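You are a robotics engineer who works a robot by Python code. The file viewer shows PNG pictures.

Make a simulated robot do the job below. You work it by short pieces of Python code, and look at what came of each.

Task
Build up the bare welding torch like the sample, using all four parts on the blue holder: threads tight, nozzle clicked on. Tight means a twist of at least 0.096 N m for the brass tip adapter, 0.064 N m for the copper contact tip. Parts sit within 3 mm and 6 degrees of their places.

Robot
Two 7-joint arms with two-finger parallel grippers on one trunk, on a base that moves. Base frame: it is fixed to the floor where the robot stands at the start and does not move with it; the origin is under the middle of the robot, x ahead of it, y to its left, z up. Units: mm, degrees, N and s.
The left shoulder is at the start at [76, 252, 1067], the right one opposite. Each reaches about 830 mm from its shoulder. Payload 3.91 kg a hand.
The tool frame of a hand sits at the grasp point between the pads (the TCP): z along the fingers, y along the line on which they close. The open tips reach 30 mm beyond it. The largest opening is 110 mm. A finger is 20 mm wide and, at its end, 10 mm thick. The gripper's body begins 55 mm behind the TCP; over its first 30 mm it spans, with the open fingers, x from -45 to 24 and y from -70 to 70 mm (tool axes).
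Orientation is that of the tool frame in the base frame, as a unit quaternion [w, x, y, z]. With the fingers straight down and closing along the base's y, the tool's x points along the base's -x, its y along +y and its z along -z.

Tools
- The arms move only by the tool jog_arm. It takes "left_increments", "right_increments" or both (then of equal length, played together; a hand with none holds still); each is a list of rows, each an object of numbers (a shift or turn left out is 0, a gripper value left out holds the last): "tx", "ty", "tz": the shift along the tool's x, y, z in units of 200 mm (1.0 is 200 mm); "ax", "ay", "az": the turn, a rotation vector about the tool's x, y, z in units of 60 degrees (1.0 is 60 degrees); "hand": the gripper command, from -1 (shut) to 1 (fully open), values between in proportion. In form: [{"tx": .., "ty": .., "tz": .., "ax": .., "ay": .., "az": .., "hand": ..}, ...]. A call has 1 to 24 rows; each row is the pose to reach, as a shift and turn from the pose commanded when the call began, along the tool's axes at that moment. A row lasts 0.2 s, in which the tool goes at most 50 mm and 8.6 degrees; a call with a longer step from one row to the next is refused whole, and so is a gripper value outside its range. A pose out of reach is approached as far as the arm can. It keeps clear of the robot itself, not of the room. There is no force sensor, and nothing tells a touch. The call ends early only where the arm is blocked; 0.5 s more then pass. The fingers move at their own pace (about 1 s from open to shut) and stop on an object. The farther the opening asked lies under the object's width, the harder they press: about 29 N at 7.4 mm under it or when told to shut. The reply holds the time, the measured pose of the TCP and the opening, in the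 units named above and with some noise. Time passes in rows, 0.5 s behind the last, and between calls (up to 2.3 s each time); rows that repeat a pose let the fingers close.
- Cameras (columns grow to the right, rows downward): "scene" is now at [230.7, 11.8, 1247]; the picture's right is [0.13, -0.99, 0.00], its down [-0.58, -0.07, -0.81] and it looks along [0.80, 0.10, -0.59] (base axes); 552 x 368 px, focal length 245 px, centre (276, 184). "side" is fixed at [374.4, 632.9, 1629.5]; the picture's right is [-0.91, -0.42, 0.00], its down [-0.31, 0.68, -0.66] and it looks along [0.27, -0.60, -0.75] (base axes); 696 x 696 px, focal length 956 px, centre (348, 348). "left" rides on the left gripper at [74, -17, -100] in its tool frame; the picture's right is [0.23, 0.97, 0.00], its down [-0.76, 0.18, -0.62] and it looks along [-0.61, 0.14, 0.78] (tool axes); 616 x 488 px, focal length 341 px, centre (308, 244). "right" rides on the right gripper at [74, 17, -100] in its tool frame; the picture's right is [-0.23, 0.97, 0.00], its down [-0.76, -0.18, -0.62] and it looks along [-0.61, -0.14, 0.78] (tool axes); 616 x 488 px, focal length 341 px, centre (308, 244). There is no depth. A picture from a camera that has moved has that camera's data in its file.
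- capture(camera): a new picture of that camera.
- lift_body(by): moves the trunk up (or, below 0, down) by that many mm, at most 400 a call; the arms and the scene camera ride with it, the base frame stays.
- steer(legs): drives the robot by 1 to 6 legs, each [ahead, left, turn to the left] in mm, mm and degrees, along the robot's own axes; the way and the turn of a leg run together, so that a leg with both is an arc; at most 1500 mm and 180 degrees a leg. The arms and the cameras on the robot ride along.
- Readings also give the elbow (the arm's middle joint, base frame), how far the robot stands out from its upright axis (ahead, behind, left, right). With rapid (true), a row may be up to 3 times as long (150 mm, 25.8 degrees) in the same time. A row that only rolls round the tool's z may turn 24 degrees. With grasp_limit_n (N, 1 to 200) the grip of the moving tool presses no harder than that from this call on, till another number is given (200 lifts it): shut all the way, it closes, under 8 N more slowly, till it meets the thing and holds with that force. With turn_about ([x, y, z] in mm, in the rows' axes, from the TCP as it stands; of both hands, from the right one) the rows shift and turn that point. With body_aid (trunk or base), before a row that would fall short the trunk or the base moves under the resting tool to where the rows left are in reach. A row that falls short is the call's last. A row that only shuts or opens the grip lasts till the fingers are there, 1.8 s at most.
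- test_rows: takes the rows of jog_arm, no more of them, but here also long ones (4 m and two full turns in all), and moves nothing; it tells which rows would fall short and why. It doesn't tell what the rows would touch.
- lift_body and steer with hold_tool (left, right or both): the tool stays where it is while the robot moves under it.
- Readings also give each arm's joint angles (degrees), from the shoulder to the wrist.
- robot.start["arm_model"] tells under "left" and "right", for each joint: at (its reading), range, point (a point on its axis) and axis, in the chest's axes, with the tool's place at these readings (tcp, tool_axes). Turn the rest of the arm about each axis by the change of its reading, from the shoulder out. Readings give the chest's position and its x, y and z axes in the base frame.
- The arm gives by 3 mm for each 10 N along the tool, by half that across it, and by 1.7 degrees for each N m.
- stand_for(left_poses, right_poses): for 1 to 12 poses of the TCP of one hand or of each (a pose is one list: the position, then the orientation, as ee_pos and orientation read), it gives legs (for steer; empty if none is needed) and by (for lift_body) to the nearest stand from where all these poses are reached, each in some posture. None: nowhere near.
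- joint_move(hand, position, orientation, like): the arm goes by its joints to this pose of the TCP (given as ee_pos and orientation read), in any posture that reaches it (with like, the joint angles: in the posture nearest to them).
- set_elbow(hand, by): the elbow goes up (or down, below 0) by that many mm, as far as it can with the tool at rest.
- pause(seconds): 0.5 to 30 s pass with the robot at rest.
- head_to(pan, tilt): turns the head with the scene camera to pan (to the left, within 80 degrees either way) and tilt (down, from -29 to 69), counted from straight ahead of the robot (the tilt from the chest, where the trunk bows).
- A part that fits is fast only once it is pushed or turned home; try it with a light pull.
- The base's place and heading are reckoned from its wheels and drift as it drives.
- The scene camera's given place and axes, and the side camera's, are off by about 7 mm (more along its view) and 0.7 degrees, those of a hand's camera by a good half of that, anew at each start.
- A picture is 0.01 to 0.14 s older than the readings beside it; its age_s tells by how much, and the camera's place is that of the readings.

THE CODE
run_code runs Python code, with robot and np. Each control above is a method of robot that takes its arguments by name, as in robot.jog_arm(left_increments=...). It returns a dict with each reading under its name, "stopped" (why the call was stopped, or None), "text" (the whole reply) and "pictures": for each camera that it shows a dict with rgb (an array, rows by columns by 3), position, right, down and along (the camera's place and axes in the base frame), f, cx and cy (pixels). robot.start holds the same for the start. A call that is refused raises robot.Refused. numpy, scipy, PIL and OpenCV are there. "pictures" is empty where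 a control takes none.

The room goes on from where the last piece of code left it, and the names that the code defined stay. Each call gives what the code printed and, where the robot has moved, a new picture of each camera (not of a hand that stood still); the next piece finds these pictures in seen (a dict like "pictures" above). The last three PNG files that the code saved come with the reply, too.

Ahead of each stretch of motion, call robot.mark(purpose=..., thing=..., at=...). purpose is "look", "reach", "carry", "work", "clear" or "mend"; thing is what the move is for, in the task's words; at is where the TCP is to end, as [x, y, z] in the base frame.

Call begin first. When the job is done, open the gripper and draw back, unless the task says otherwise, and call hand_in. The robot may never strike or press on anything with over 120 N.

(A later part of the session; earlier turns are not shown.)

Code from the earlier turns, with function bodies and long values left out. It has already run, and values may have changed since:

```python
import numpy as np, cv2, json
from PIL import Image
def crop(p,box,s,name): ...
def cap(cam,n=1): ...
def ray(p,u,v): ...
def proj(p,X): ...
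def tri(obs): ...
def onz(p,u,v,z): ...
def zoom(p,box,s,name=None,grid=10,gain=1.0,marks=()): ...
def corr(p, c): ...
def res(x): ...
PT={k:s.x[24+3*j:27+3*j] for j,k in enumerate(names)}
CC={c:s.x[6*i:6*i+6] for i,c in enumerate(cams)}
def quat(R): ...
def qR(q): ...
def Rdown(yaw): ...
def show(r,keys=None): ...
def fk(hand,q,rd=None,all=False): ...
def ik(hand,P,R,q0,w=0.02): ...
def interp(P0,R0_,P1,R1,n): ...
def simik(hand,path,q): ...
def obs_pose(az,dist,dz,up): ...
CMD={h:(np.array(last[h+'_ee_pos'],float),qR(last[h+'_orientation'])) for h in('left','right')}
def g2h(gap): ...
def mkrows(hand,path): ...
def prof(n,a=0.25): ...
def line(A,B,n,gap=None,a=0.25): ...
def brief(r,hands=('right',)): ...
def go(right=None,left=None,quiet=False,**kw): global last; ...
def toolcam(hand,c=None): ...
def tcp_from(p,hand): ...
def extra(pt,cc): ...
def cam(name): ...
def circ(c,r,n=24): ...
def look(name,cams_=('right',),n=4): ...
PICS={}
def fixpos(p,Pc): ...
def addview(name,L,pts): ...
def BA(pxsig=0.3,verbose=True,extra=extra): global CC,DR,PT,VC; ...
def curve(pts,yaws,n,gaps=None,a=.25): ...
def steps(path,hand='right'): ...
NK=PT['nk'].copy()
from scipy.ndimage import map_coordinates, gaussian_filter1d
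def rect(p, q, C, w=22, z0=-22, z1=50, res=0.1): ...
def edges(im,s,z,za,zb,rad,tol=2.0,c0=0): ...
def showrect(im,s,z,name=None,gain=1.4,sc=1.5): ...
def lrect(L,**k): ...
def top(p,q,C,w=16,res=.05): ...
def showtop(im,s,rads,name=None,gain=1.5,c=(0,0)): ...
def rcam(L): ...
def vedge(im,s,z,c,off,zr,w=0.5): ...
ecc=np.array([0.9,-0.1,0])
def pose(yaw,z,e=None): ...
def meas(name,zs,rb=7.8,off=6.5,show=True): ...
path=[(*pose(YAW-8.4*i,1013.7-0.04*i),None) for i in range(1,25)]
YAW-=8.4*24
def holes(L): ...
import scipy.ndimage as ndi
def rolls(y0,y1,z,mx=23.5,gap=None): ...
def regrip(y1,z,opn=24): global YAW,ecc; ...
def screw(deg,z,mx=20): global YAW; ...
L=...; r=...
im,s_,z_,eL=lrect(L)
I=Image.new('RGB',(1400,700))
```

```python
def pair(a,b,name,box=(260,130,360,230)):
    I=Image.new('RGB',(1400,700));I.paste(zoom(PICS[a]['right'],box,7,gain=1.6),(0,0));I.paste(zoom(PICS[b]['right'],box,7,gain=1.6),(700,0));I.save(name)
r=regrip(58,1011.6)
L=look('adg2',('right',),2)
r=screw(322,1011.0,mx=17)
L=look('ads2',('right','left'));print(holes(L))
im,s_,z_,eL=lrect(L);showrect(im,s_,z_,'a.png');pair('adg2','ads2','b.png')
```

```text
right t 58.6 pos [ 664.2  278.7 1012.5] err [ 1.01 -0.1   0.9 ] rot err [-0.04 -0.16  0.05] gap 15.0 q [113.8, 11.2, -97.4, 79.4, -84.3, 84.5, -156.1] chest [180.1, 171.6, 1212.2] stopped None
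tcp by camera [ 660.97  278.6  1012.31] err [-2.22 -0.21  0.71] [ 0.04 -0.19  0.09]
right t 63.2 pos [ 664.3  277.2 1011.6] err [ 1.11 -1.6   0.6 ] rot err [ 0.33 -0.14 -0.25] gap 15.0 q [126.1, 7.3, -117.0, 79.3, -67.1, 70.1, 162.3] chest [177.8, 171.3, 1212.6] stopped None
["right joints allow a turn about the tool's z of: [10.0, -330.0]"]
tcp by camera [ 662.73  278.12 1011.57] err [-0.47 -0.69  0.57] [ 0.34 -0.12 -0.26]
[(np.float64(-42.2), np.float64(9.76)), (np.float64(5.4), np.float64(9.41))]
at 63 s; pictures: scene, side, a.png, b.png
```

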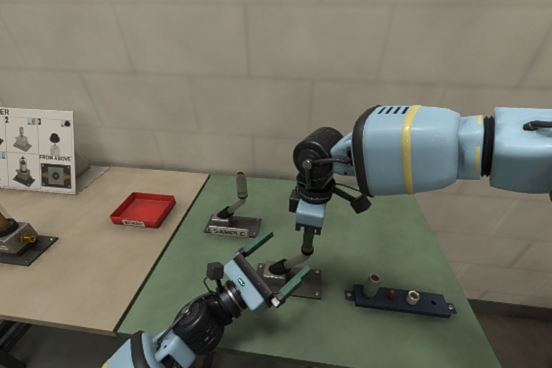

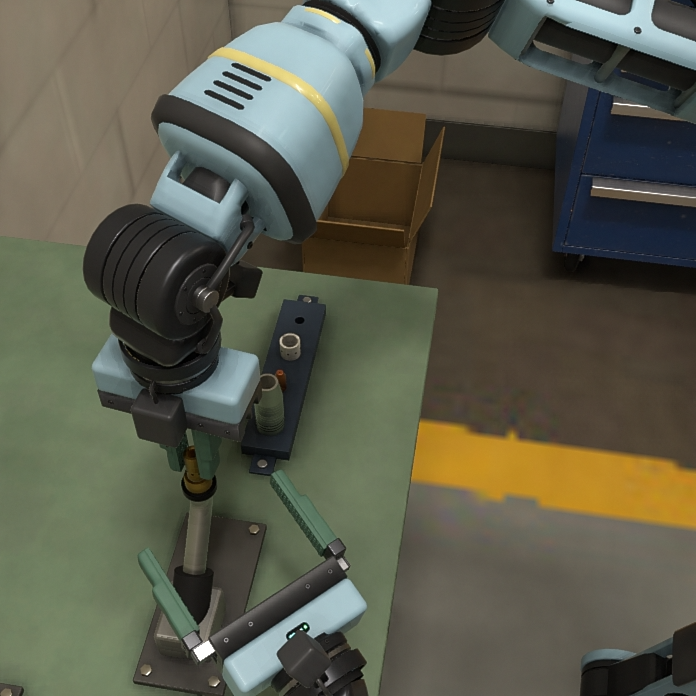

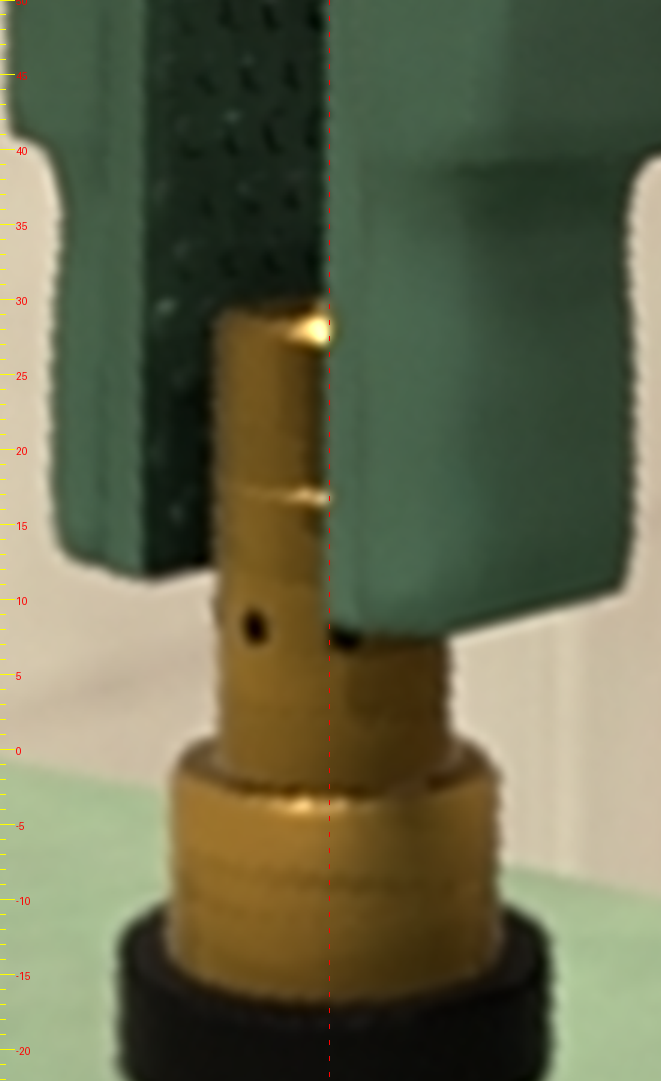

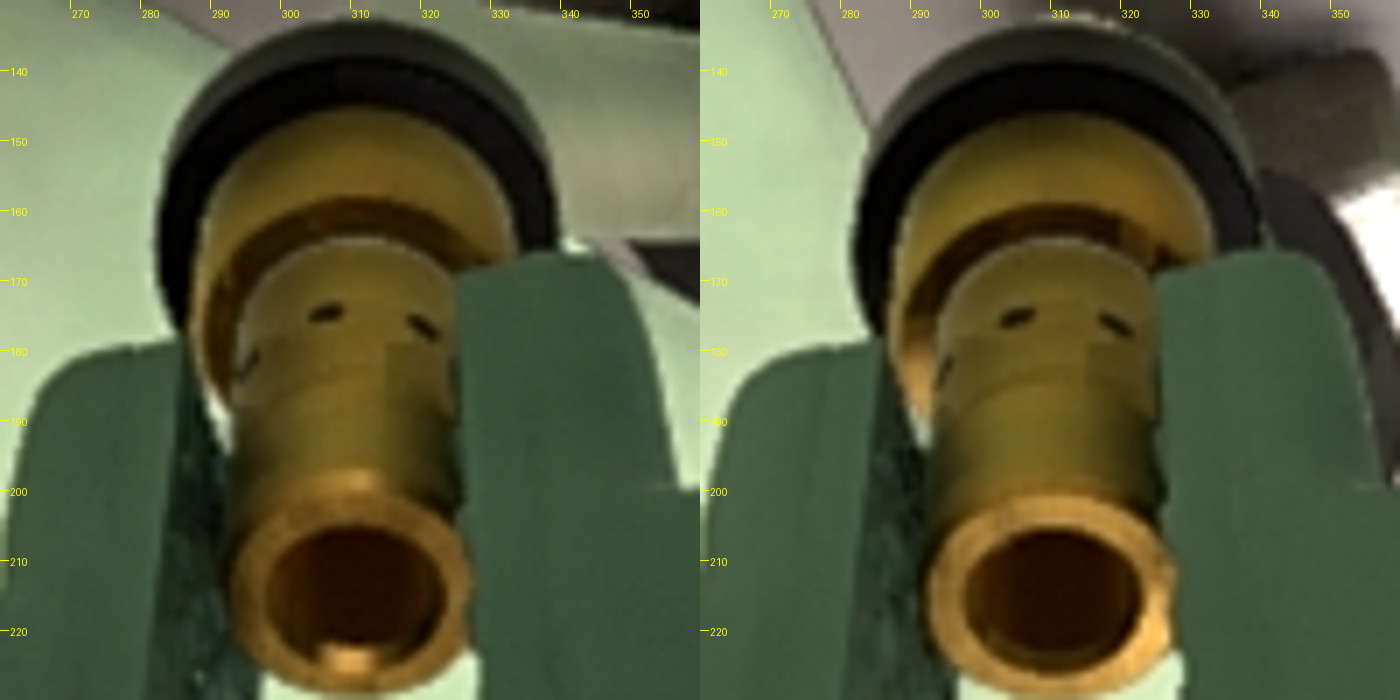

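```python
path=[(*pose(YAW-a,1011.0),None) for a in(3,6,9,12)];YAW-=12
print(robot.test_rows(right_increments=mkrows('right',path))['text'])
r=go(right=path)
L=look('ads3',('right','left'));print(holes(L))
im,s_,z_,eL=lrect(L);showrect(im,s_,z_,'a.png');pair('ads2','ads3','b.png')
```

```text
every row is in reach
right t 64.4 pos [ 664.3  277.  1011.6] err [ 1.11 -1.8   0.6 ] rot err [ 0.24 -0.09  0.16] gap 14.8 q [129.9, 5.5, -122.1, 79.3, -61.5, 66.7, 171.9] chest [179.2, 171.0, 1211.8] stopped None
tcp by camera [ 662.4   278.56 1010.91] err [-0.8  -0.24 -0.09] [0.2  0.1  0.21]
[(np.float64(-41.4), np.float64(9.76)), (np.float64(5.4), np.float64(9.17)), (np.float64(27.7), np.float64(8.54))]
at 64 s; pictures: scene, right, side, a.png, b.png
```

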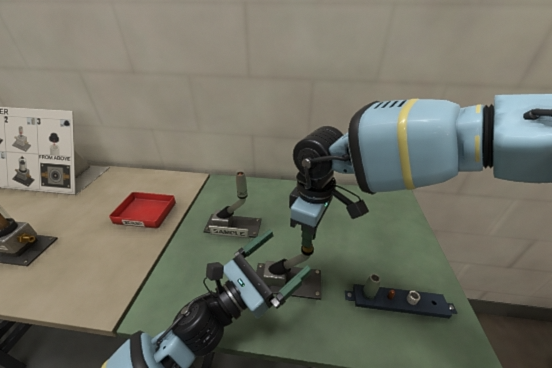

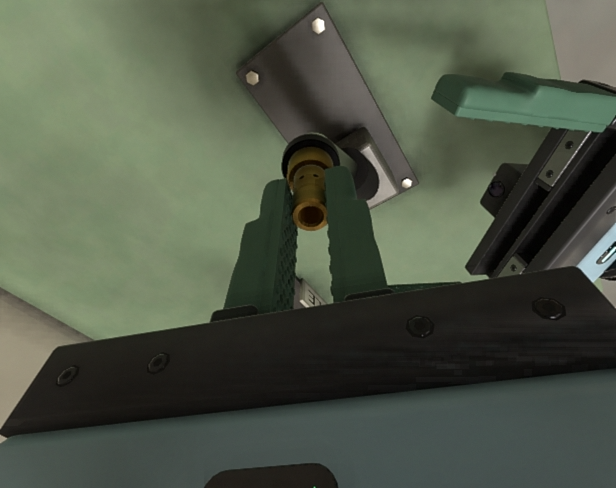

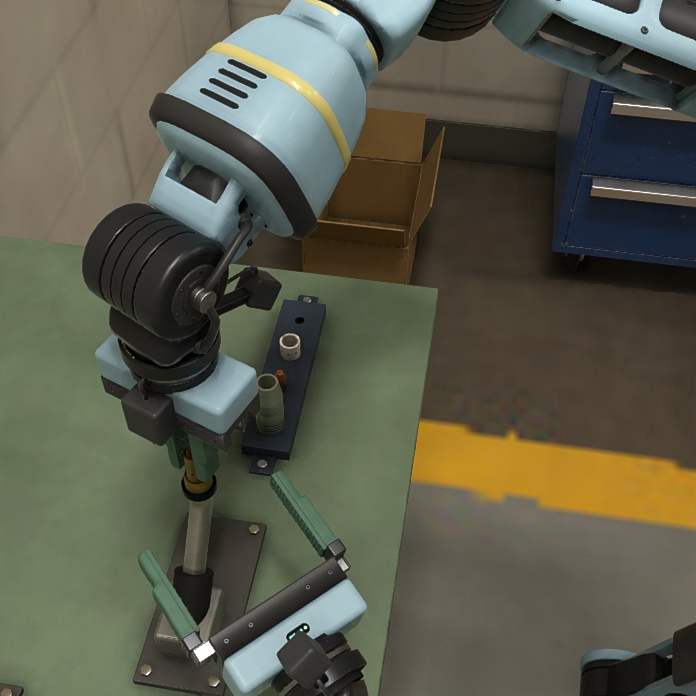

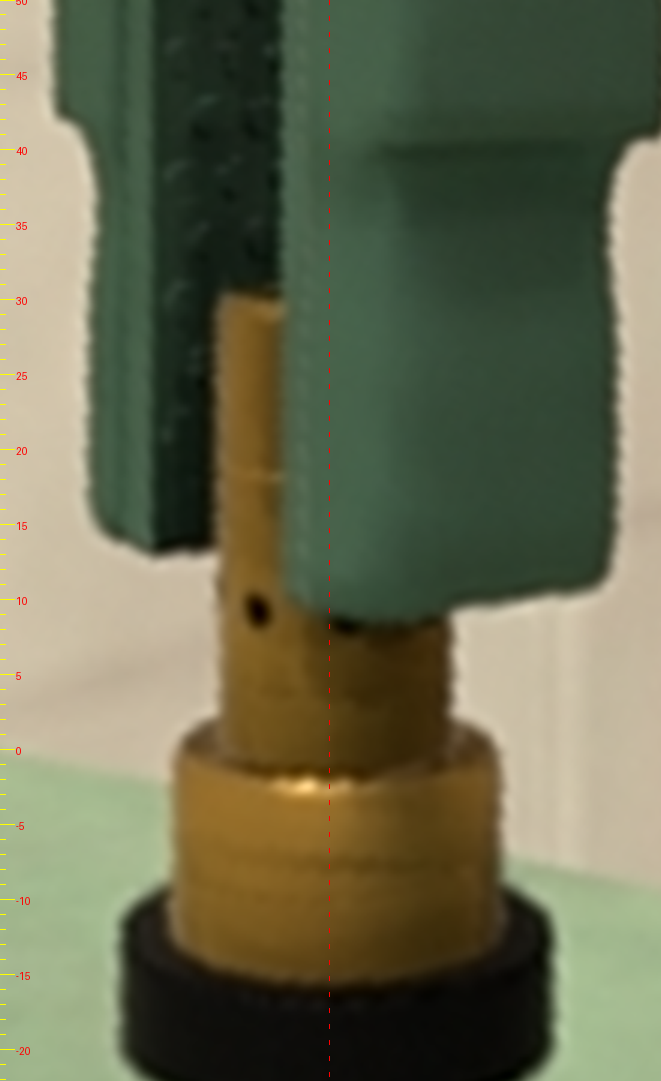

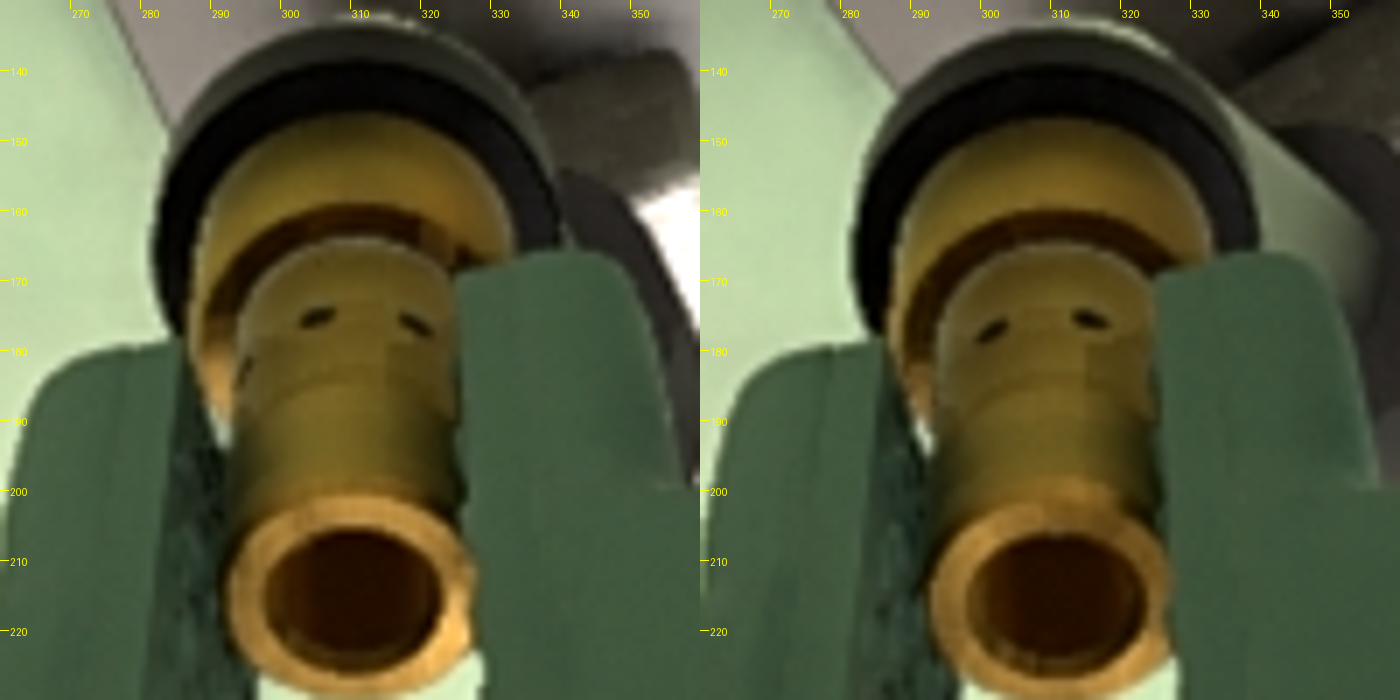

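```python
p0=CMD['right'][0];DF=PT['df']
robot.mark(purpose='clear',thing='brass tip adapter',at=[663.2,278.8,1040])
r=go(right=[(p0,CMD['right'][1],36),(p0+[0,0,8],Rdown(YAW+3),None),(p0+[0,0,22],Rdown(YAW+9),None),(p0+[0,0,32],Rdown(YAW+16),None)],quiet=True);YAW+=16
p0=CMD['right'][0]
path=curve([p0,[672,225,1045],[704,55,975],[DF[0],DF[1],915],[DF[0],DF[1],889]],[YAW,YAW+24,-178,-163,-160],20,a=.2);YAW=-160
print(steps(path),robot.test_rows(right_increments=mkrows('right',path))['text'])
robot.mark(purpose='reach',thing='white gas diffuser',at=[float(DF[0]),float(DF[1]),872])
r=go(right=path)
L=look('df1')
q=rcam(L);t_,ts=top(L['right'],q,DF);showtop(t_,ts,[8.25,11.6],'a.png',gain=1)
```

```text
(np.float64(27.6), np.float64(8.1)) every row is in reach
right t 70.2 pos [708.1  25.8 890. ] err [-1.81 -1.65  1.  ] rot err [0.11 0.02 0.04] gap 36.1 q [117.0, 42.7, -123.8, 95.4, -86.1, 61.4, 44.2] chest [179.5, 171.0, 1211.5] stopped None
tcp by camera [707.37  26.98 887.96] err [-2.54 -0.46 -1.04] [ 0.1   0.21 -0.03]
at 70 s; pictures: scene, right, side, a.png
```

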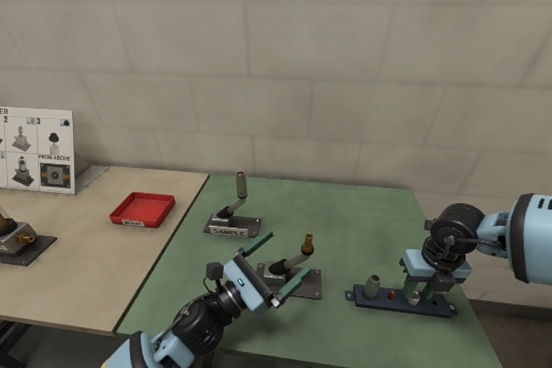

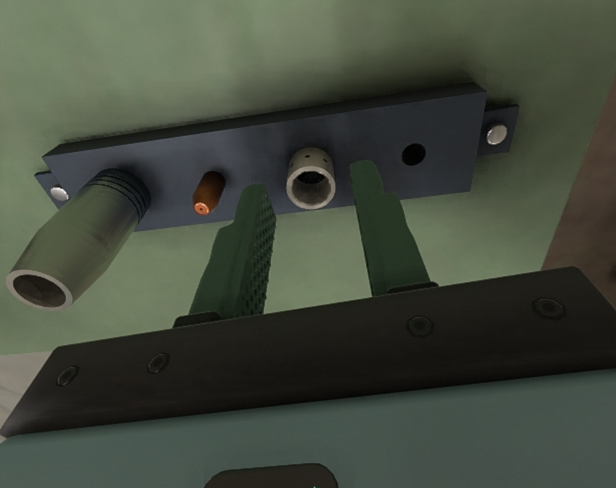

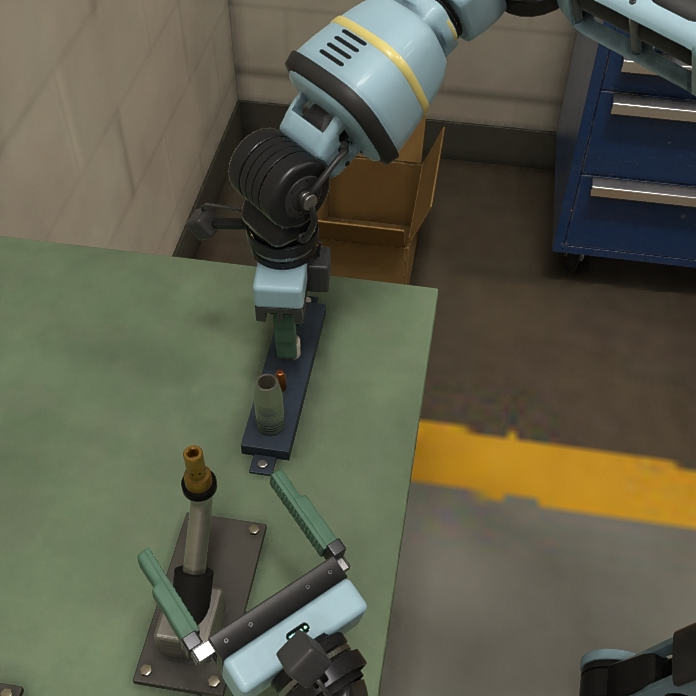

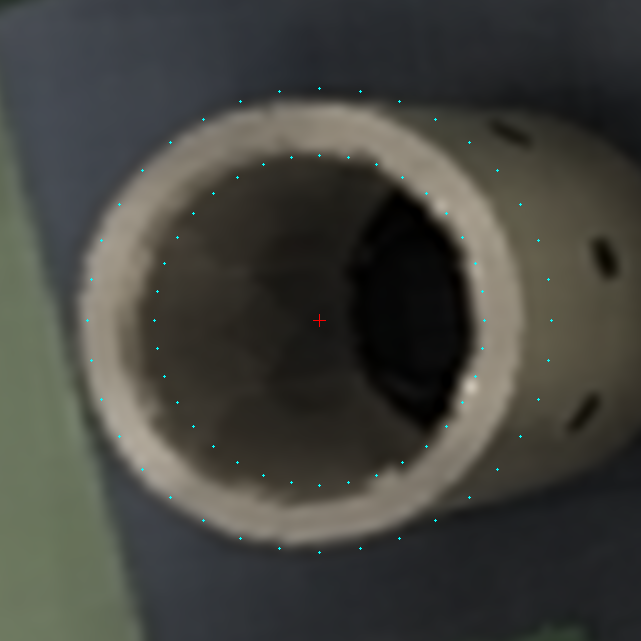

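```python
zoom(L['right'],(0,160,240,320),6,'b.png',gain=1.5,marks=[proj(q,PT[k]) for k in('tp','nz','sL')])
zoom(L['right'],(275,110,525,220),6,'c.png',gain=1.5,marks=[proj(q,PT[k]) for k in('df','sR')])
G=(np.array([709.25,27.3,872.5]),Rdown(YAW))
r=go(right=line(CMD['right'],G,4)+[(G[0],G[1],None),(G[0],G[1],0)],grasp_limit_n=14)
L=look('df2');zoom(L['right'],(250,140,370,260),7,'a.png',gain=1.3)
```

```text
right t 72.2 pos [708.6  26.1 873.8] err [-0.65 -1.2   1.3 ] rot err [ 0.11  0.02 -0.08] gap 21.3 q [115.1, 42.1, -124.0, 94.3, -87.1, 60.0, 44.4] chest [179.5, 170.9, 1211.5] stopped None
tcp by camera [706.72  26.5  871.95] err [-2.53 -0.8  -0.55] [-0.03  0.18 -0.06]
at 72 s; pictures: scene, right, side, b.png, c.png, a.png
```

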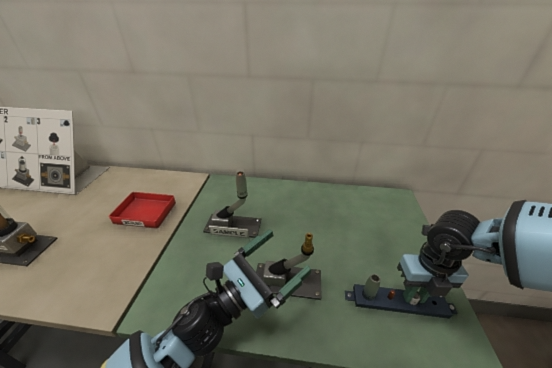

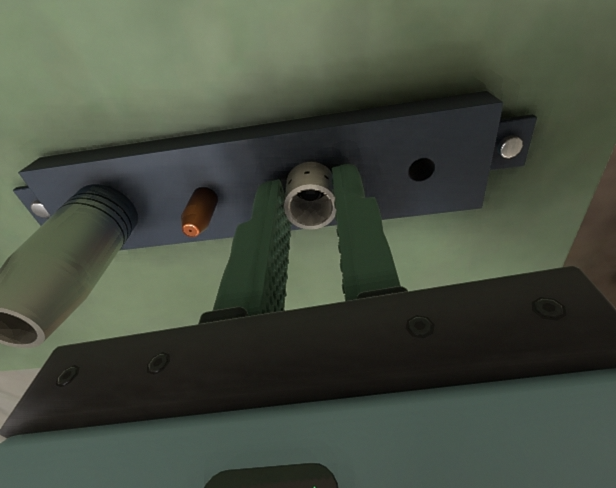

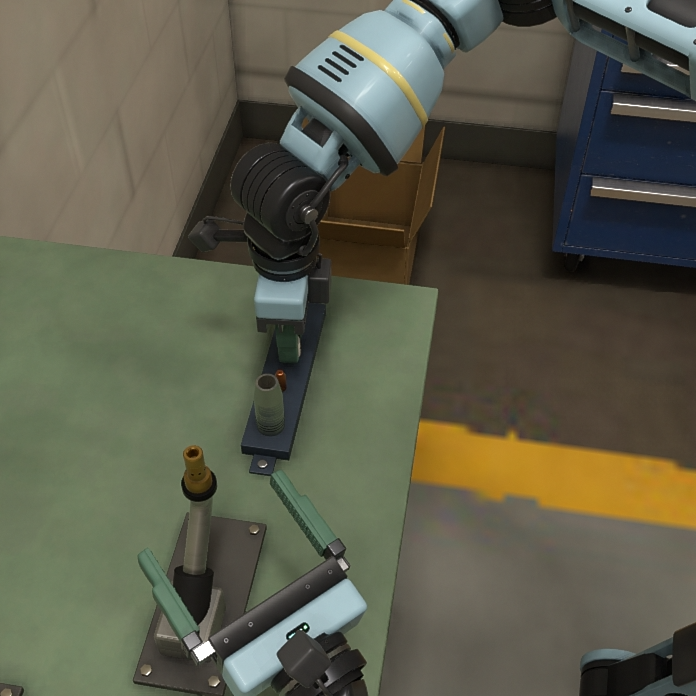

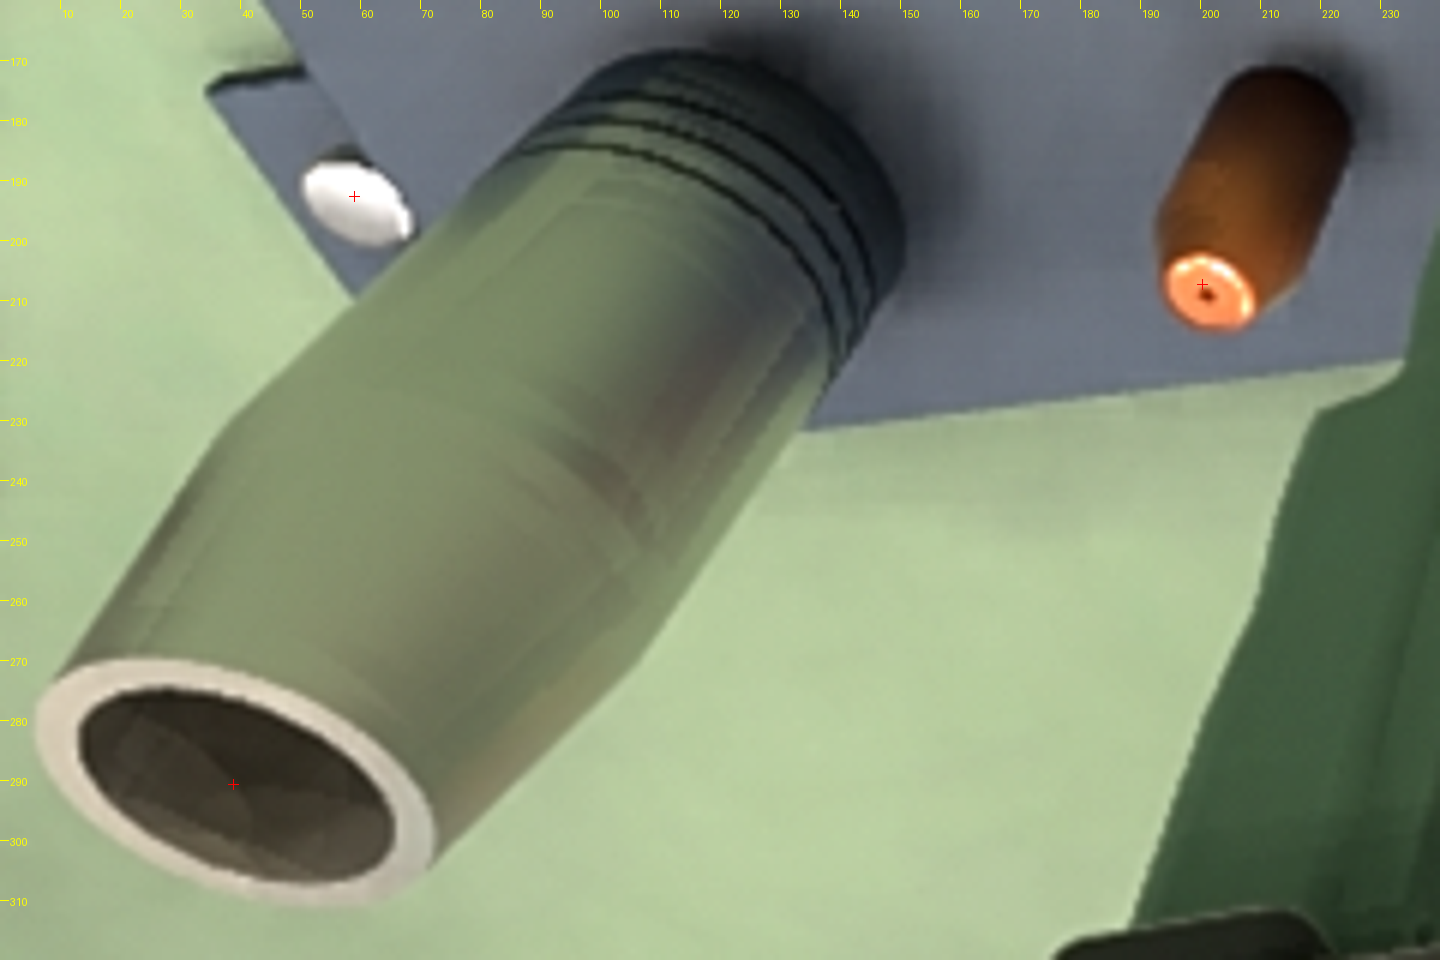

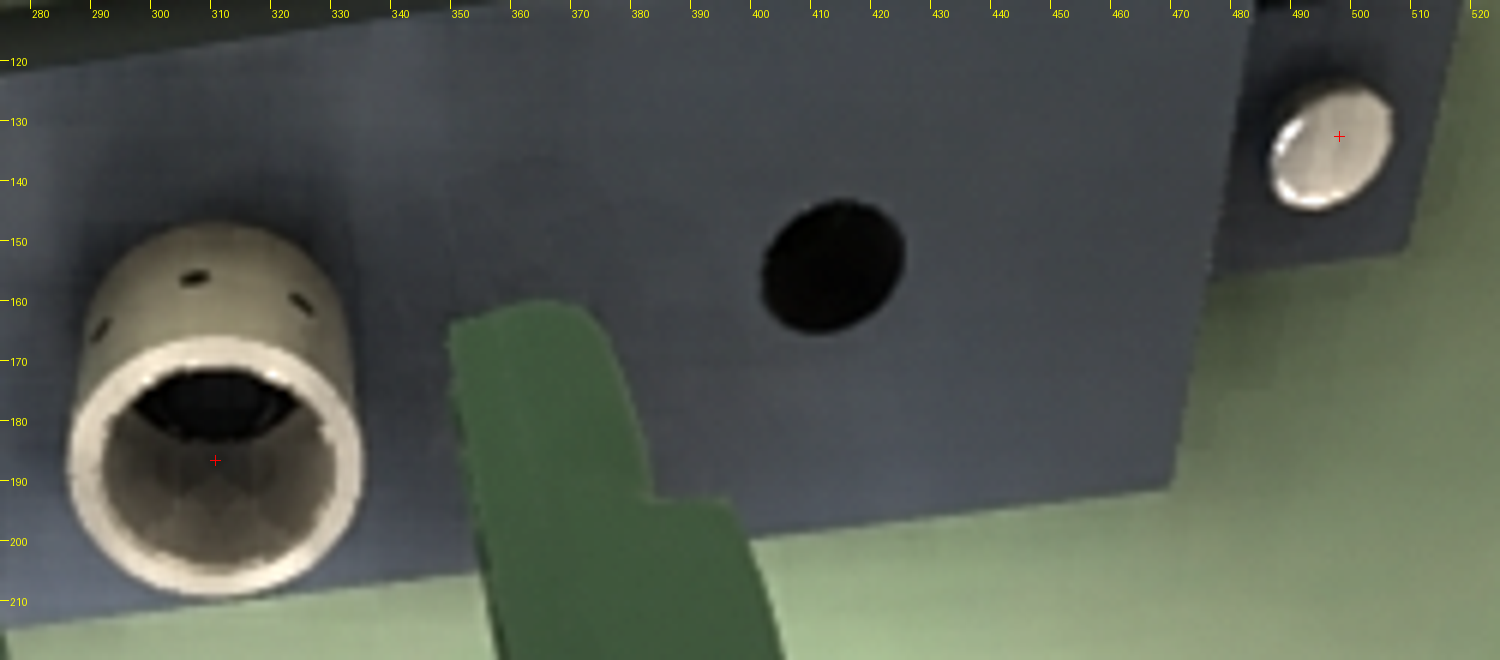

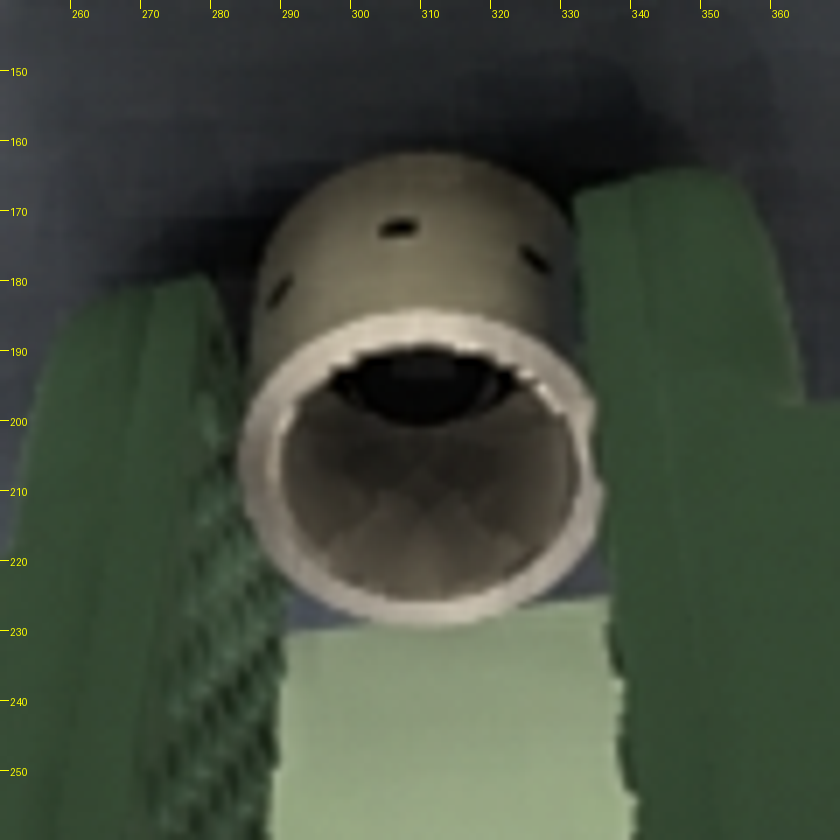

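```python
addview('df1',PICS['df1'],dict(df=(310.9,188.3),tp=(201.1,209.0),nz=(39.8,290.4,.6),sR=(496.9,134.6),sL=(59.6,193.8,.5)))
s=BA()
tc=toolcam('right',CC['right']);print('diffuser in tool',onz(tc,310.3,207.4,872.5-PT['df'][2]).round(2))
p0=CMD['right'][0];AX=np.array([663.2,278.8,0])
path=curve([p0,p0+[0,0,32],[700,70,1000],[670,240,1062],[AX[0],AX[1],1044]],[-160,-160,-152,-128,-125],18);YAW=-125
print(steps(path))
robot.mark(purpose='carry',thing='white gas diffuser',at=[663.2,278.8,1007])
r=go(right=path)
L=look('df3',('right','left'))
im,s_,z_,eL=lrect(L,z1=60,z0=-20);showrect(im,s_,z_,'a.png',gain=1.1,sc=1.3)
print('ring',edges(im,s_,z_,-17,-14,14.3),'adapter',edges(im,s_,z_,20,27,7.7),'diff',edges(im,s_,z_,38,42,11.1))
q=rcam(L);im2,s2,z2,eR=rect(L['right'],q,NK,z0=-45,z1=85);showrect(im2,s2,z2,'b.png',sc=1,gain=1.2);print(eR)
zoom(L['right'],(250,120,370,240),7,'c.png',gain=1.3)
```

```text
cost 50.3 dof 119 drift [2.42 4.13 0.33]
side [ 1.46  2.01 -3.36 -0.05  0.14 -0.34] [2.33 1.94 2.09 0.12 0.14 0.16]
scene [  0.3    7.11 -10.64  -0.48  -0.14  -0.35] [2.52 2.79 1.63 0.26 0.23 0.14]
left [-3.25 -2.64  2.56  0.48  0.18 -0.06] [0.87 0.96 1.24 0.13 0.12 0.1 ]
right [ 0.67 -0.28 -0.65 -0.36 -0.62  0.06] [0.25 0.25 0.33 0.08 0.08 0.08]
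ad [722.26 -20.84 863.91] [0.34 0.25 0.63]
df [709.45  27.33 854.19] [0.26 0.25 0.46]
nk [663.55 278.64 968.01] [0.56 0.38 0.58]
nz [683.88 123.78 904.14] [0.32 0.34 0.41]
tp [696.66  75.61 860.34] [0.28 0.29 0.44]
1right [-0.06  0.07 -0.17 -0.02 -0.02 -0.03]
2right [-0.06 -0.11 -0.01  0.04 -0.02  0.04]
ad1 [ 0.31 -0.18  0.15  0.01  0.03  0.01]
df1 [ 0.04 -0.   -0.28  0.01  0.01 -0.01]
diffuser in tool [ 0.27 -0.07 18.31]
(np.float64(33.8), np.float64(4.6))
right t 76.2 pos [ 661.6  279.9 1044. ] err [-1.6  1.1  0. ] rot err [-0.1  -0.05 -0.08] gap 21.2 q [123.9, 9.3, -107.3, 78.7, -72.1, 79.0, 24.7] chest [178.3, 172.0, 1212.4] stopped None
tcp by camera [ 662.    279.51 1043.7 ] err [-1.2   0.71 -0.3 ] [-0.05  0.05 -0.26]
ring (0.73, 28.86) adapter (0.64, 15.58) diff (0.71, 19.55)
[-0.66678175  0.74525304  0.        ]
at 76 s; pictures: scene, right, side, a.png, b.png, c.png
```

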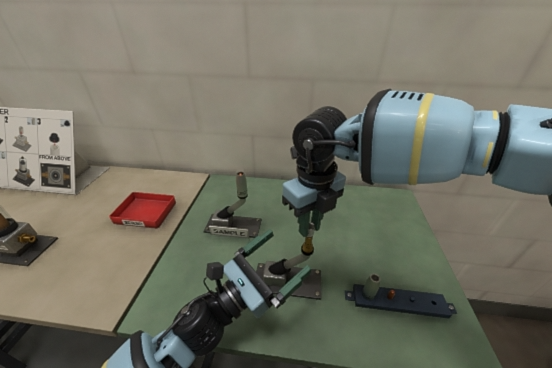

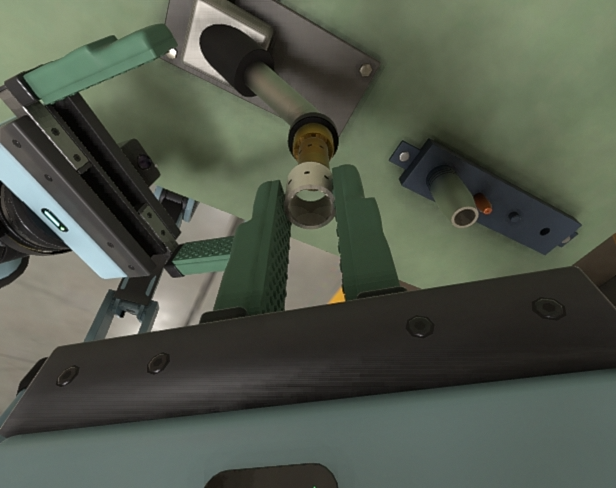

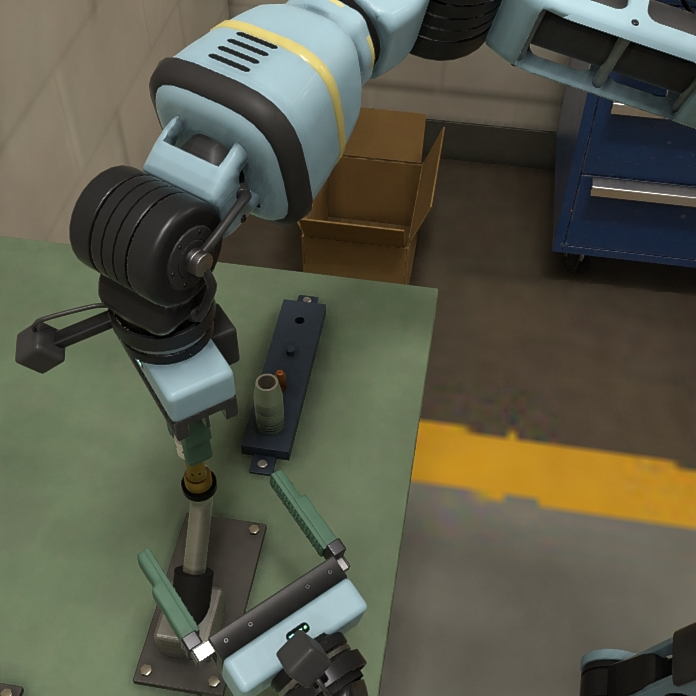

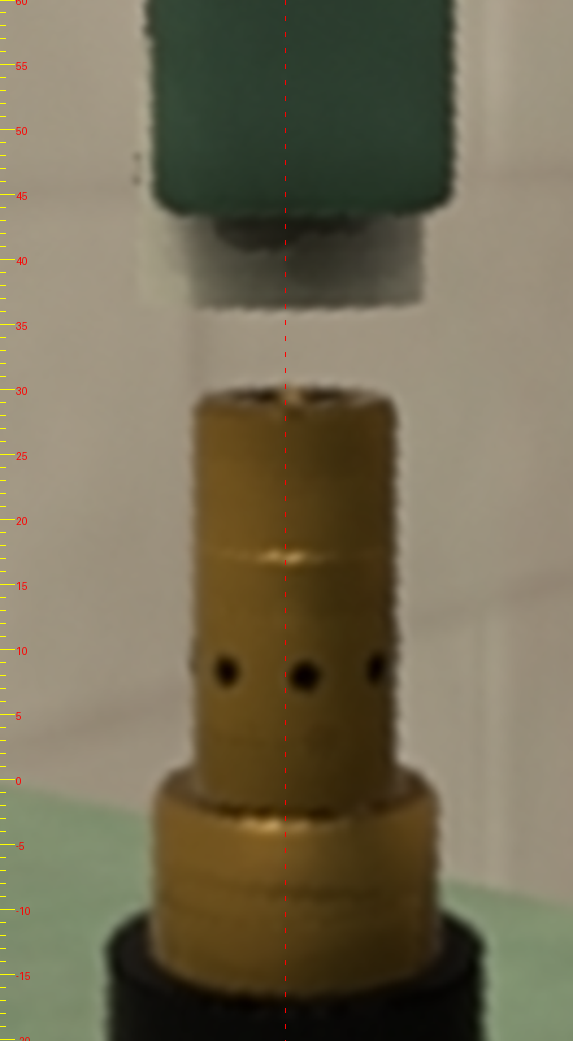

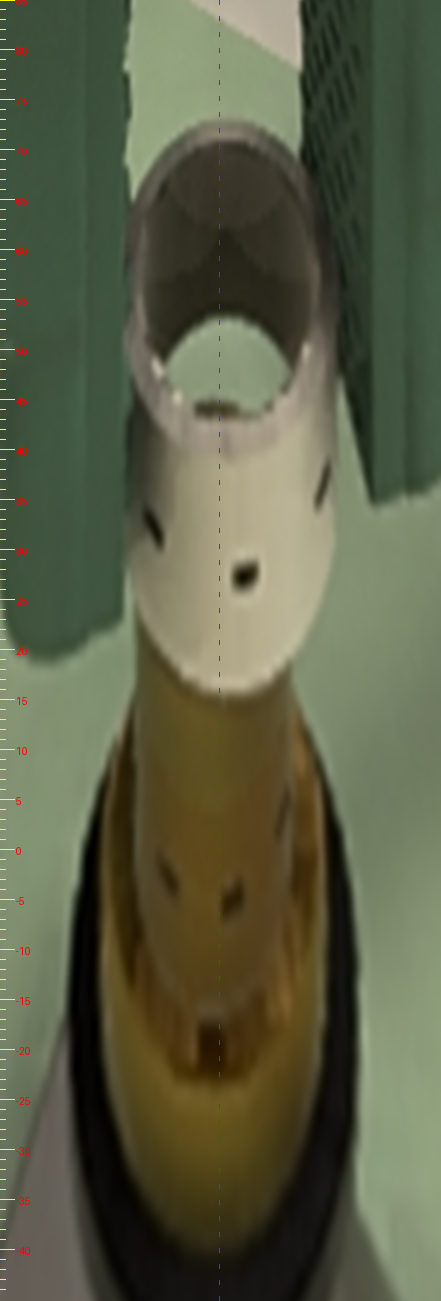

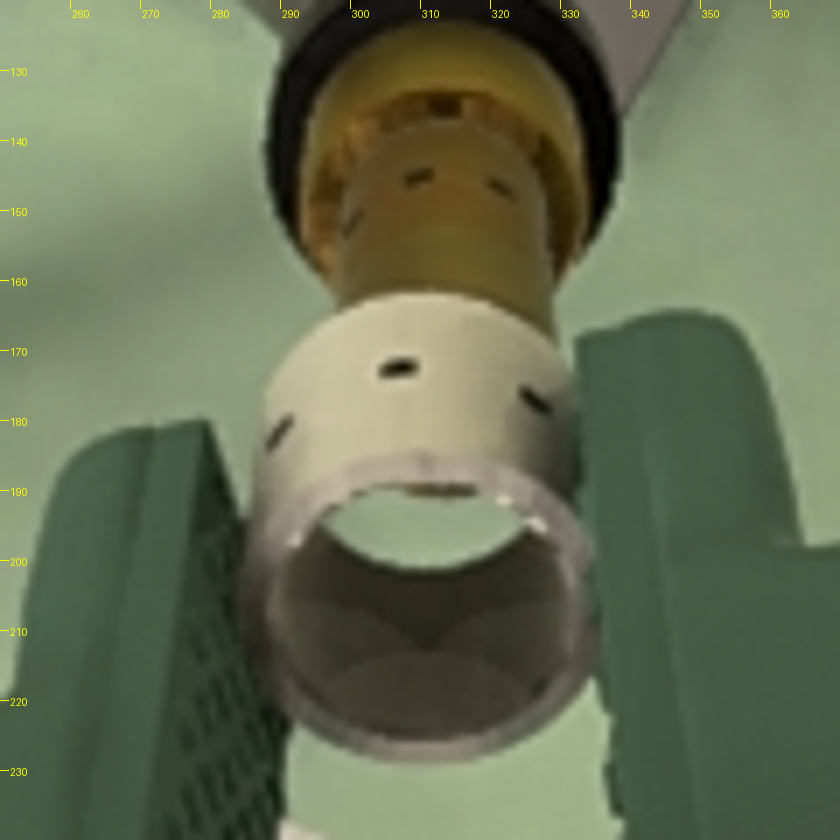

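```python
print('L diff',edges(im,s_,z_,37.5,41.5,11.0,tol=1.0,c0=-.4))
print('R ring',edges(im2,s2,z2,-18,-12,14.3),'adapter',edges(im2,s2,z2,8,15,7.8,tol=1.2,c0=-.6),'diff',edges(im2,s2,z2,29,33,10.6,tol=1.2,c0=.8))
def apex(im,s,z,c,zr,hw=5):
    xs=[];zs=[]
    for x in np.arange(c-hw,c+hw+.01,.25):
        m=abs(s-x)<.15;pr=im[:,m].mean(1);g=np.linalg.norm(gaussian_filter1d(pr,3,axis=0,order=1),axis=1)
        k=np.where((z>=zr[0])&(z<=zr[1]))[0];i=k[np.argmax(g[k])];ww=g[i-5:i+6]-g[i-5:i+6].min();xs.append(x);zs.append((z[i-5:i+6]*ww).sum()/ww.sum())
    a=np.polyfit(xs,zs,2);x0=-a[1]/2/a[0];return round(x0,2),round(np.polyval(a,x0),2)
print('diff bottom apex',apex(im2,s2,z2,.7,(14,22),7),'inner',apex(im2,s2,z2,.7,(47,56),5),'brass apex',apex(im2,s2,z2,-.6,(-43,-32),7))
def shift(dl,dr,eL,eR): return np.r_[np.linalg.solve(np.array([eL[:2],eR[:2]]),[dl,dr]),0]
```

```text
L diff (-0.52, 22.0)
R ring (-0.76, 29.04) adapter (-1.48, 16.33) diff (0.84, 21.01)
diff bottom apex (np.float64(0.89), np.float64(15.57)) inner (np.float64(0.65), np.float64(53.32)) brass apex (np.float64(-0.75), np.float64(-40.23))
at 76 s; pictures: none, as the robot has not moved
```

```python
d=shift(1.18,-1.55,eL,eR);print(d)
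T=CMD['right'][0]*[1,1,0]+d;Rr=Rdown(YAW)
r=go(right=[(T+[0,0,z],Rr,None) for z in(1042,1040,1038,1036.5,1035,1033.5)])
L=look('df4',('right','left'))
im,s_,z_,eL=lrect(L,z1=60,z0=-20);showrect(im,s_,z_,'a.png',gain=1.1,sc=1.3)
print('ring',edges(im,s_,z_,-17,-14,14.3),'adapter',edges(im,s_,z_,18,23,7.7),'diff',edges(im,s_,z_,28,31,11.0,tol=1,c0=.6))
q=rcam(L);im2,s2,z2,eR=rect(L['right'],q,NK,z0=-45,z1=85);showrect(im2,s2,z2,'b.png',sc=1,gain=1.2)
print('diff bottom apex',apex(im2,s2,z2,-.6,(4,14),7),'brass apex',apex(im2,s2,z2,-.6,(-43,-32),7))
```

```text
[ 0.32798076 -1.78638441  0.        ]
right t 77.7 pos [ 663.5  276.8 1035.7] err [-0.03 -0.21  2.2 ] rot err [ 0.    0.   -0.23] gap 21.2 q [125.2, 9.6, -109.2, 79.7, -71.1, 77.2, 24.7] chest [180.7, 171.6, 1208.5] stopped None
tcp by camera [ 663.06  275.69 1034.62] err [-0.47 -1.32  1.12] [ 0.    0.02 -0.16]
ring (0.76, 28.9) adapter (0.67, 15.54) diff (1.03, 21.84)
diff bottom apex (np.float64(-1.3), np.float64(7.03)) brass apex (np.float64(-0.42), np.float64(-41.38))
at 78 s; pictures: scene, right, side, a.png, b.png
```

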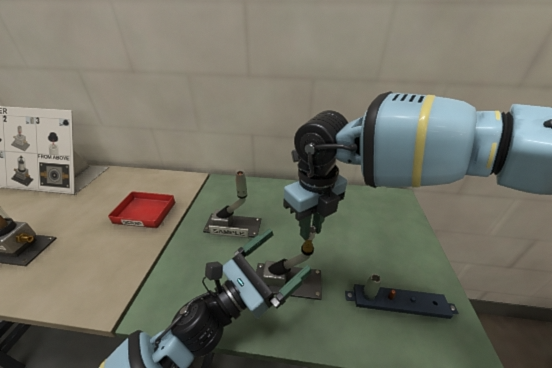

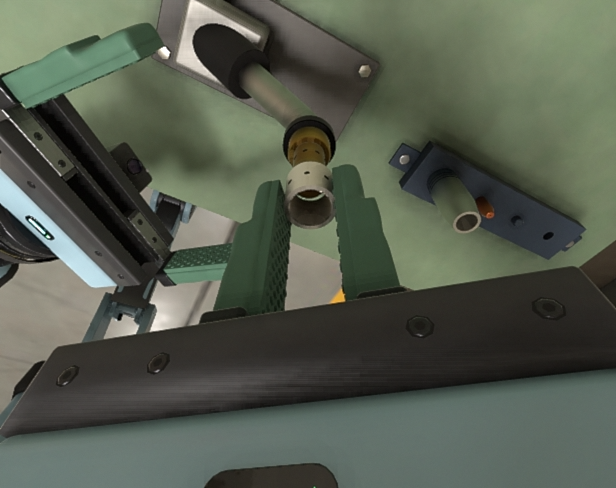

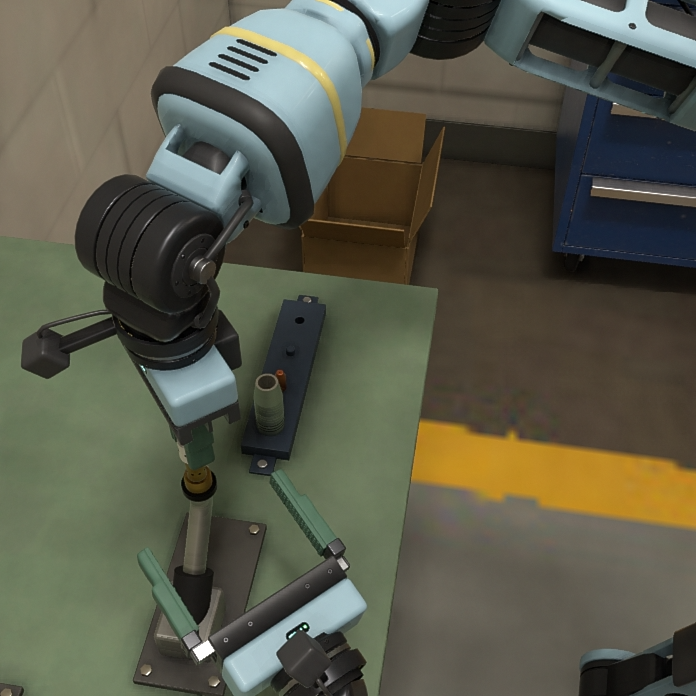

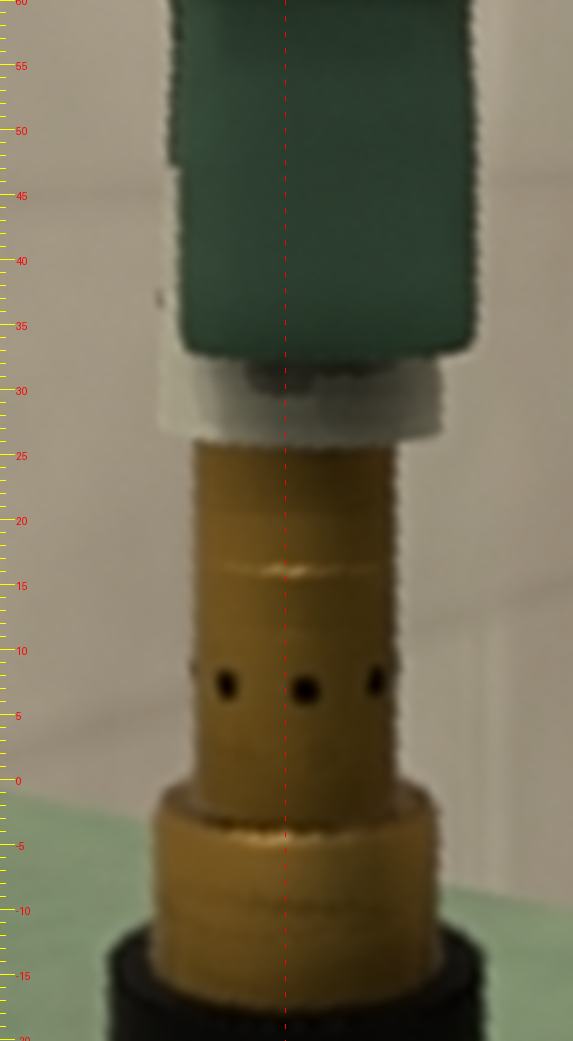

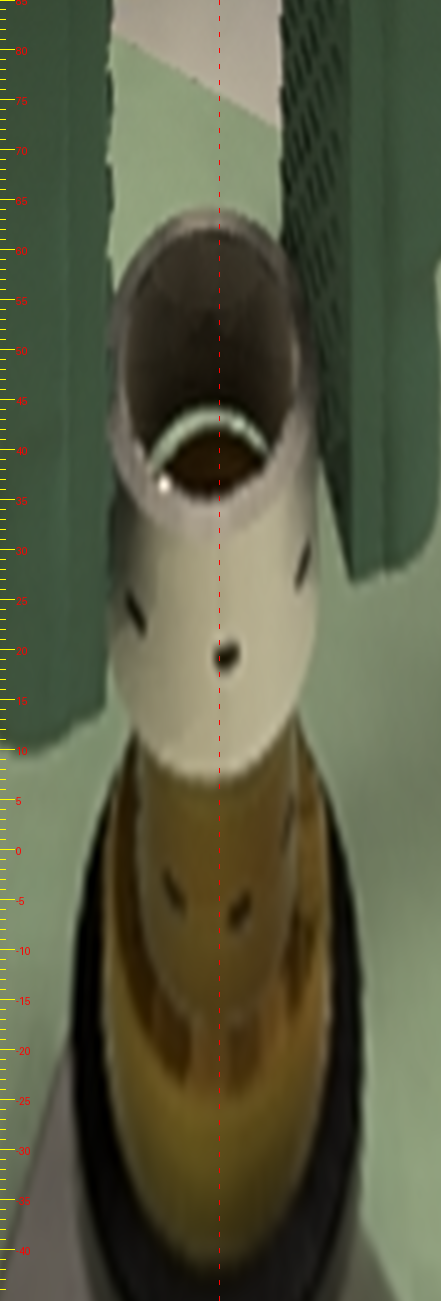

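```python
T=T+shift(-0.3,0.6,eL,eR)
path=[(T+[0,0,z],Rr,None) for z in(1032.5,1030,1026,1021,1016,1012,1009,1007.3,1006.3)]
r=go(right=path)
L=look('df5',('right','left'))
im,s_,z_,eL=lrect(L,z1=60,z0=-20);showrect(im,s_,z_,'a.png',gain=1.1,sc=1.3)
zoom(L['right'],(250,130,370,250),7,'b.png',gain=1.3)
```

```text
right t 79.6 pos [ 662.3  276.9 1008.6] err [-0.99 -0.7   2.3 ] rot err [ 0.05 -0.1  -0.13] gap 21.2 q [122.8, 9.3, -110.5, 79.8, -73.1, 74.9, 25.2] chest [180.7, 171.9, 1208.5] stopped None
tcp by camera [ 664.11  276.51 1007.78] err [ 0.82 -1.09  1.48] [-0.01 -0.03 -0.08]
at 80 s; pictures: scene, right, side, a.png, b.png
```

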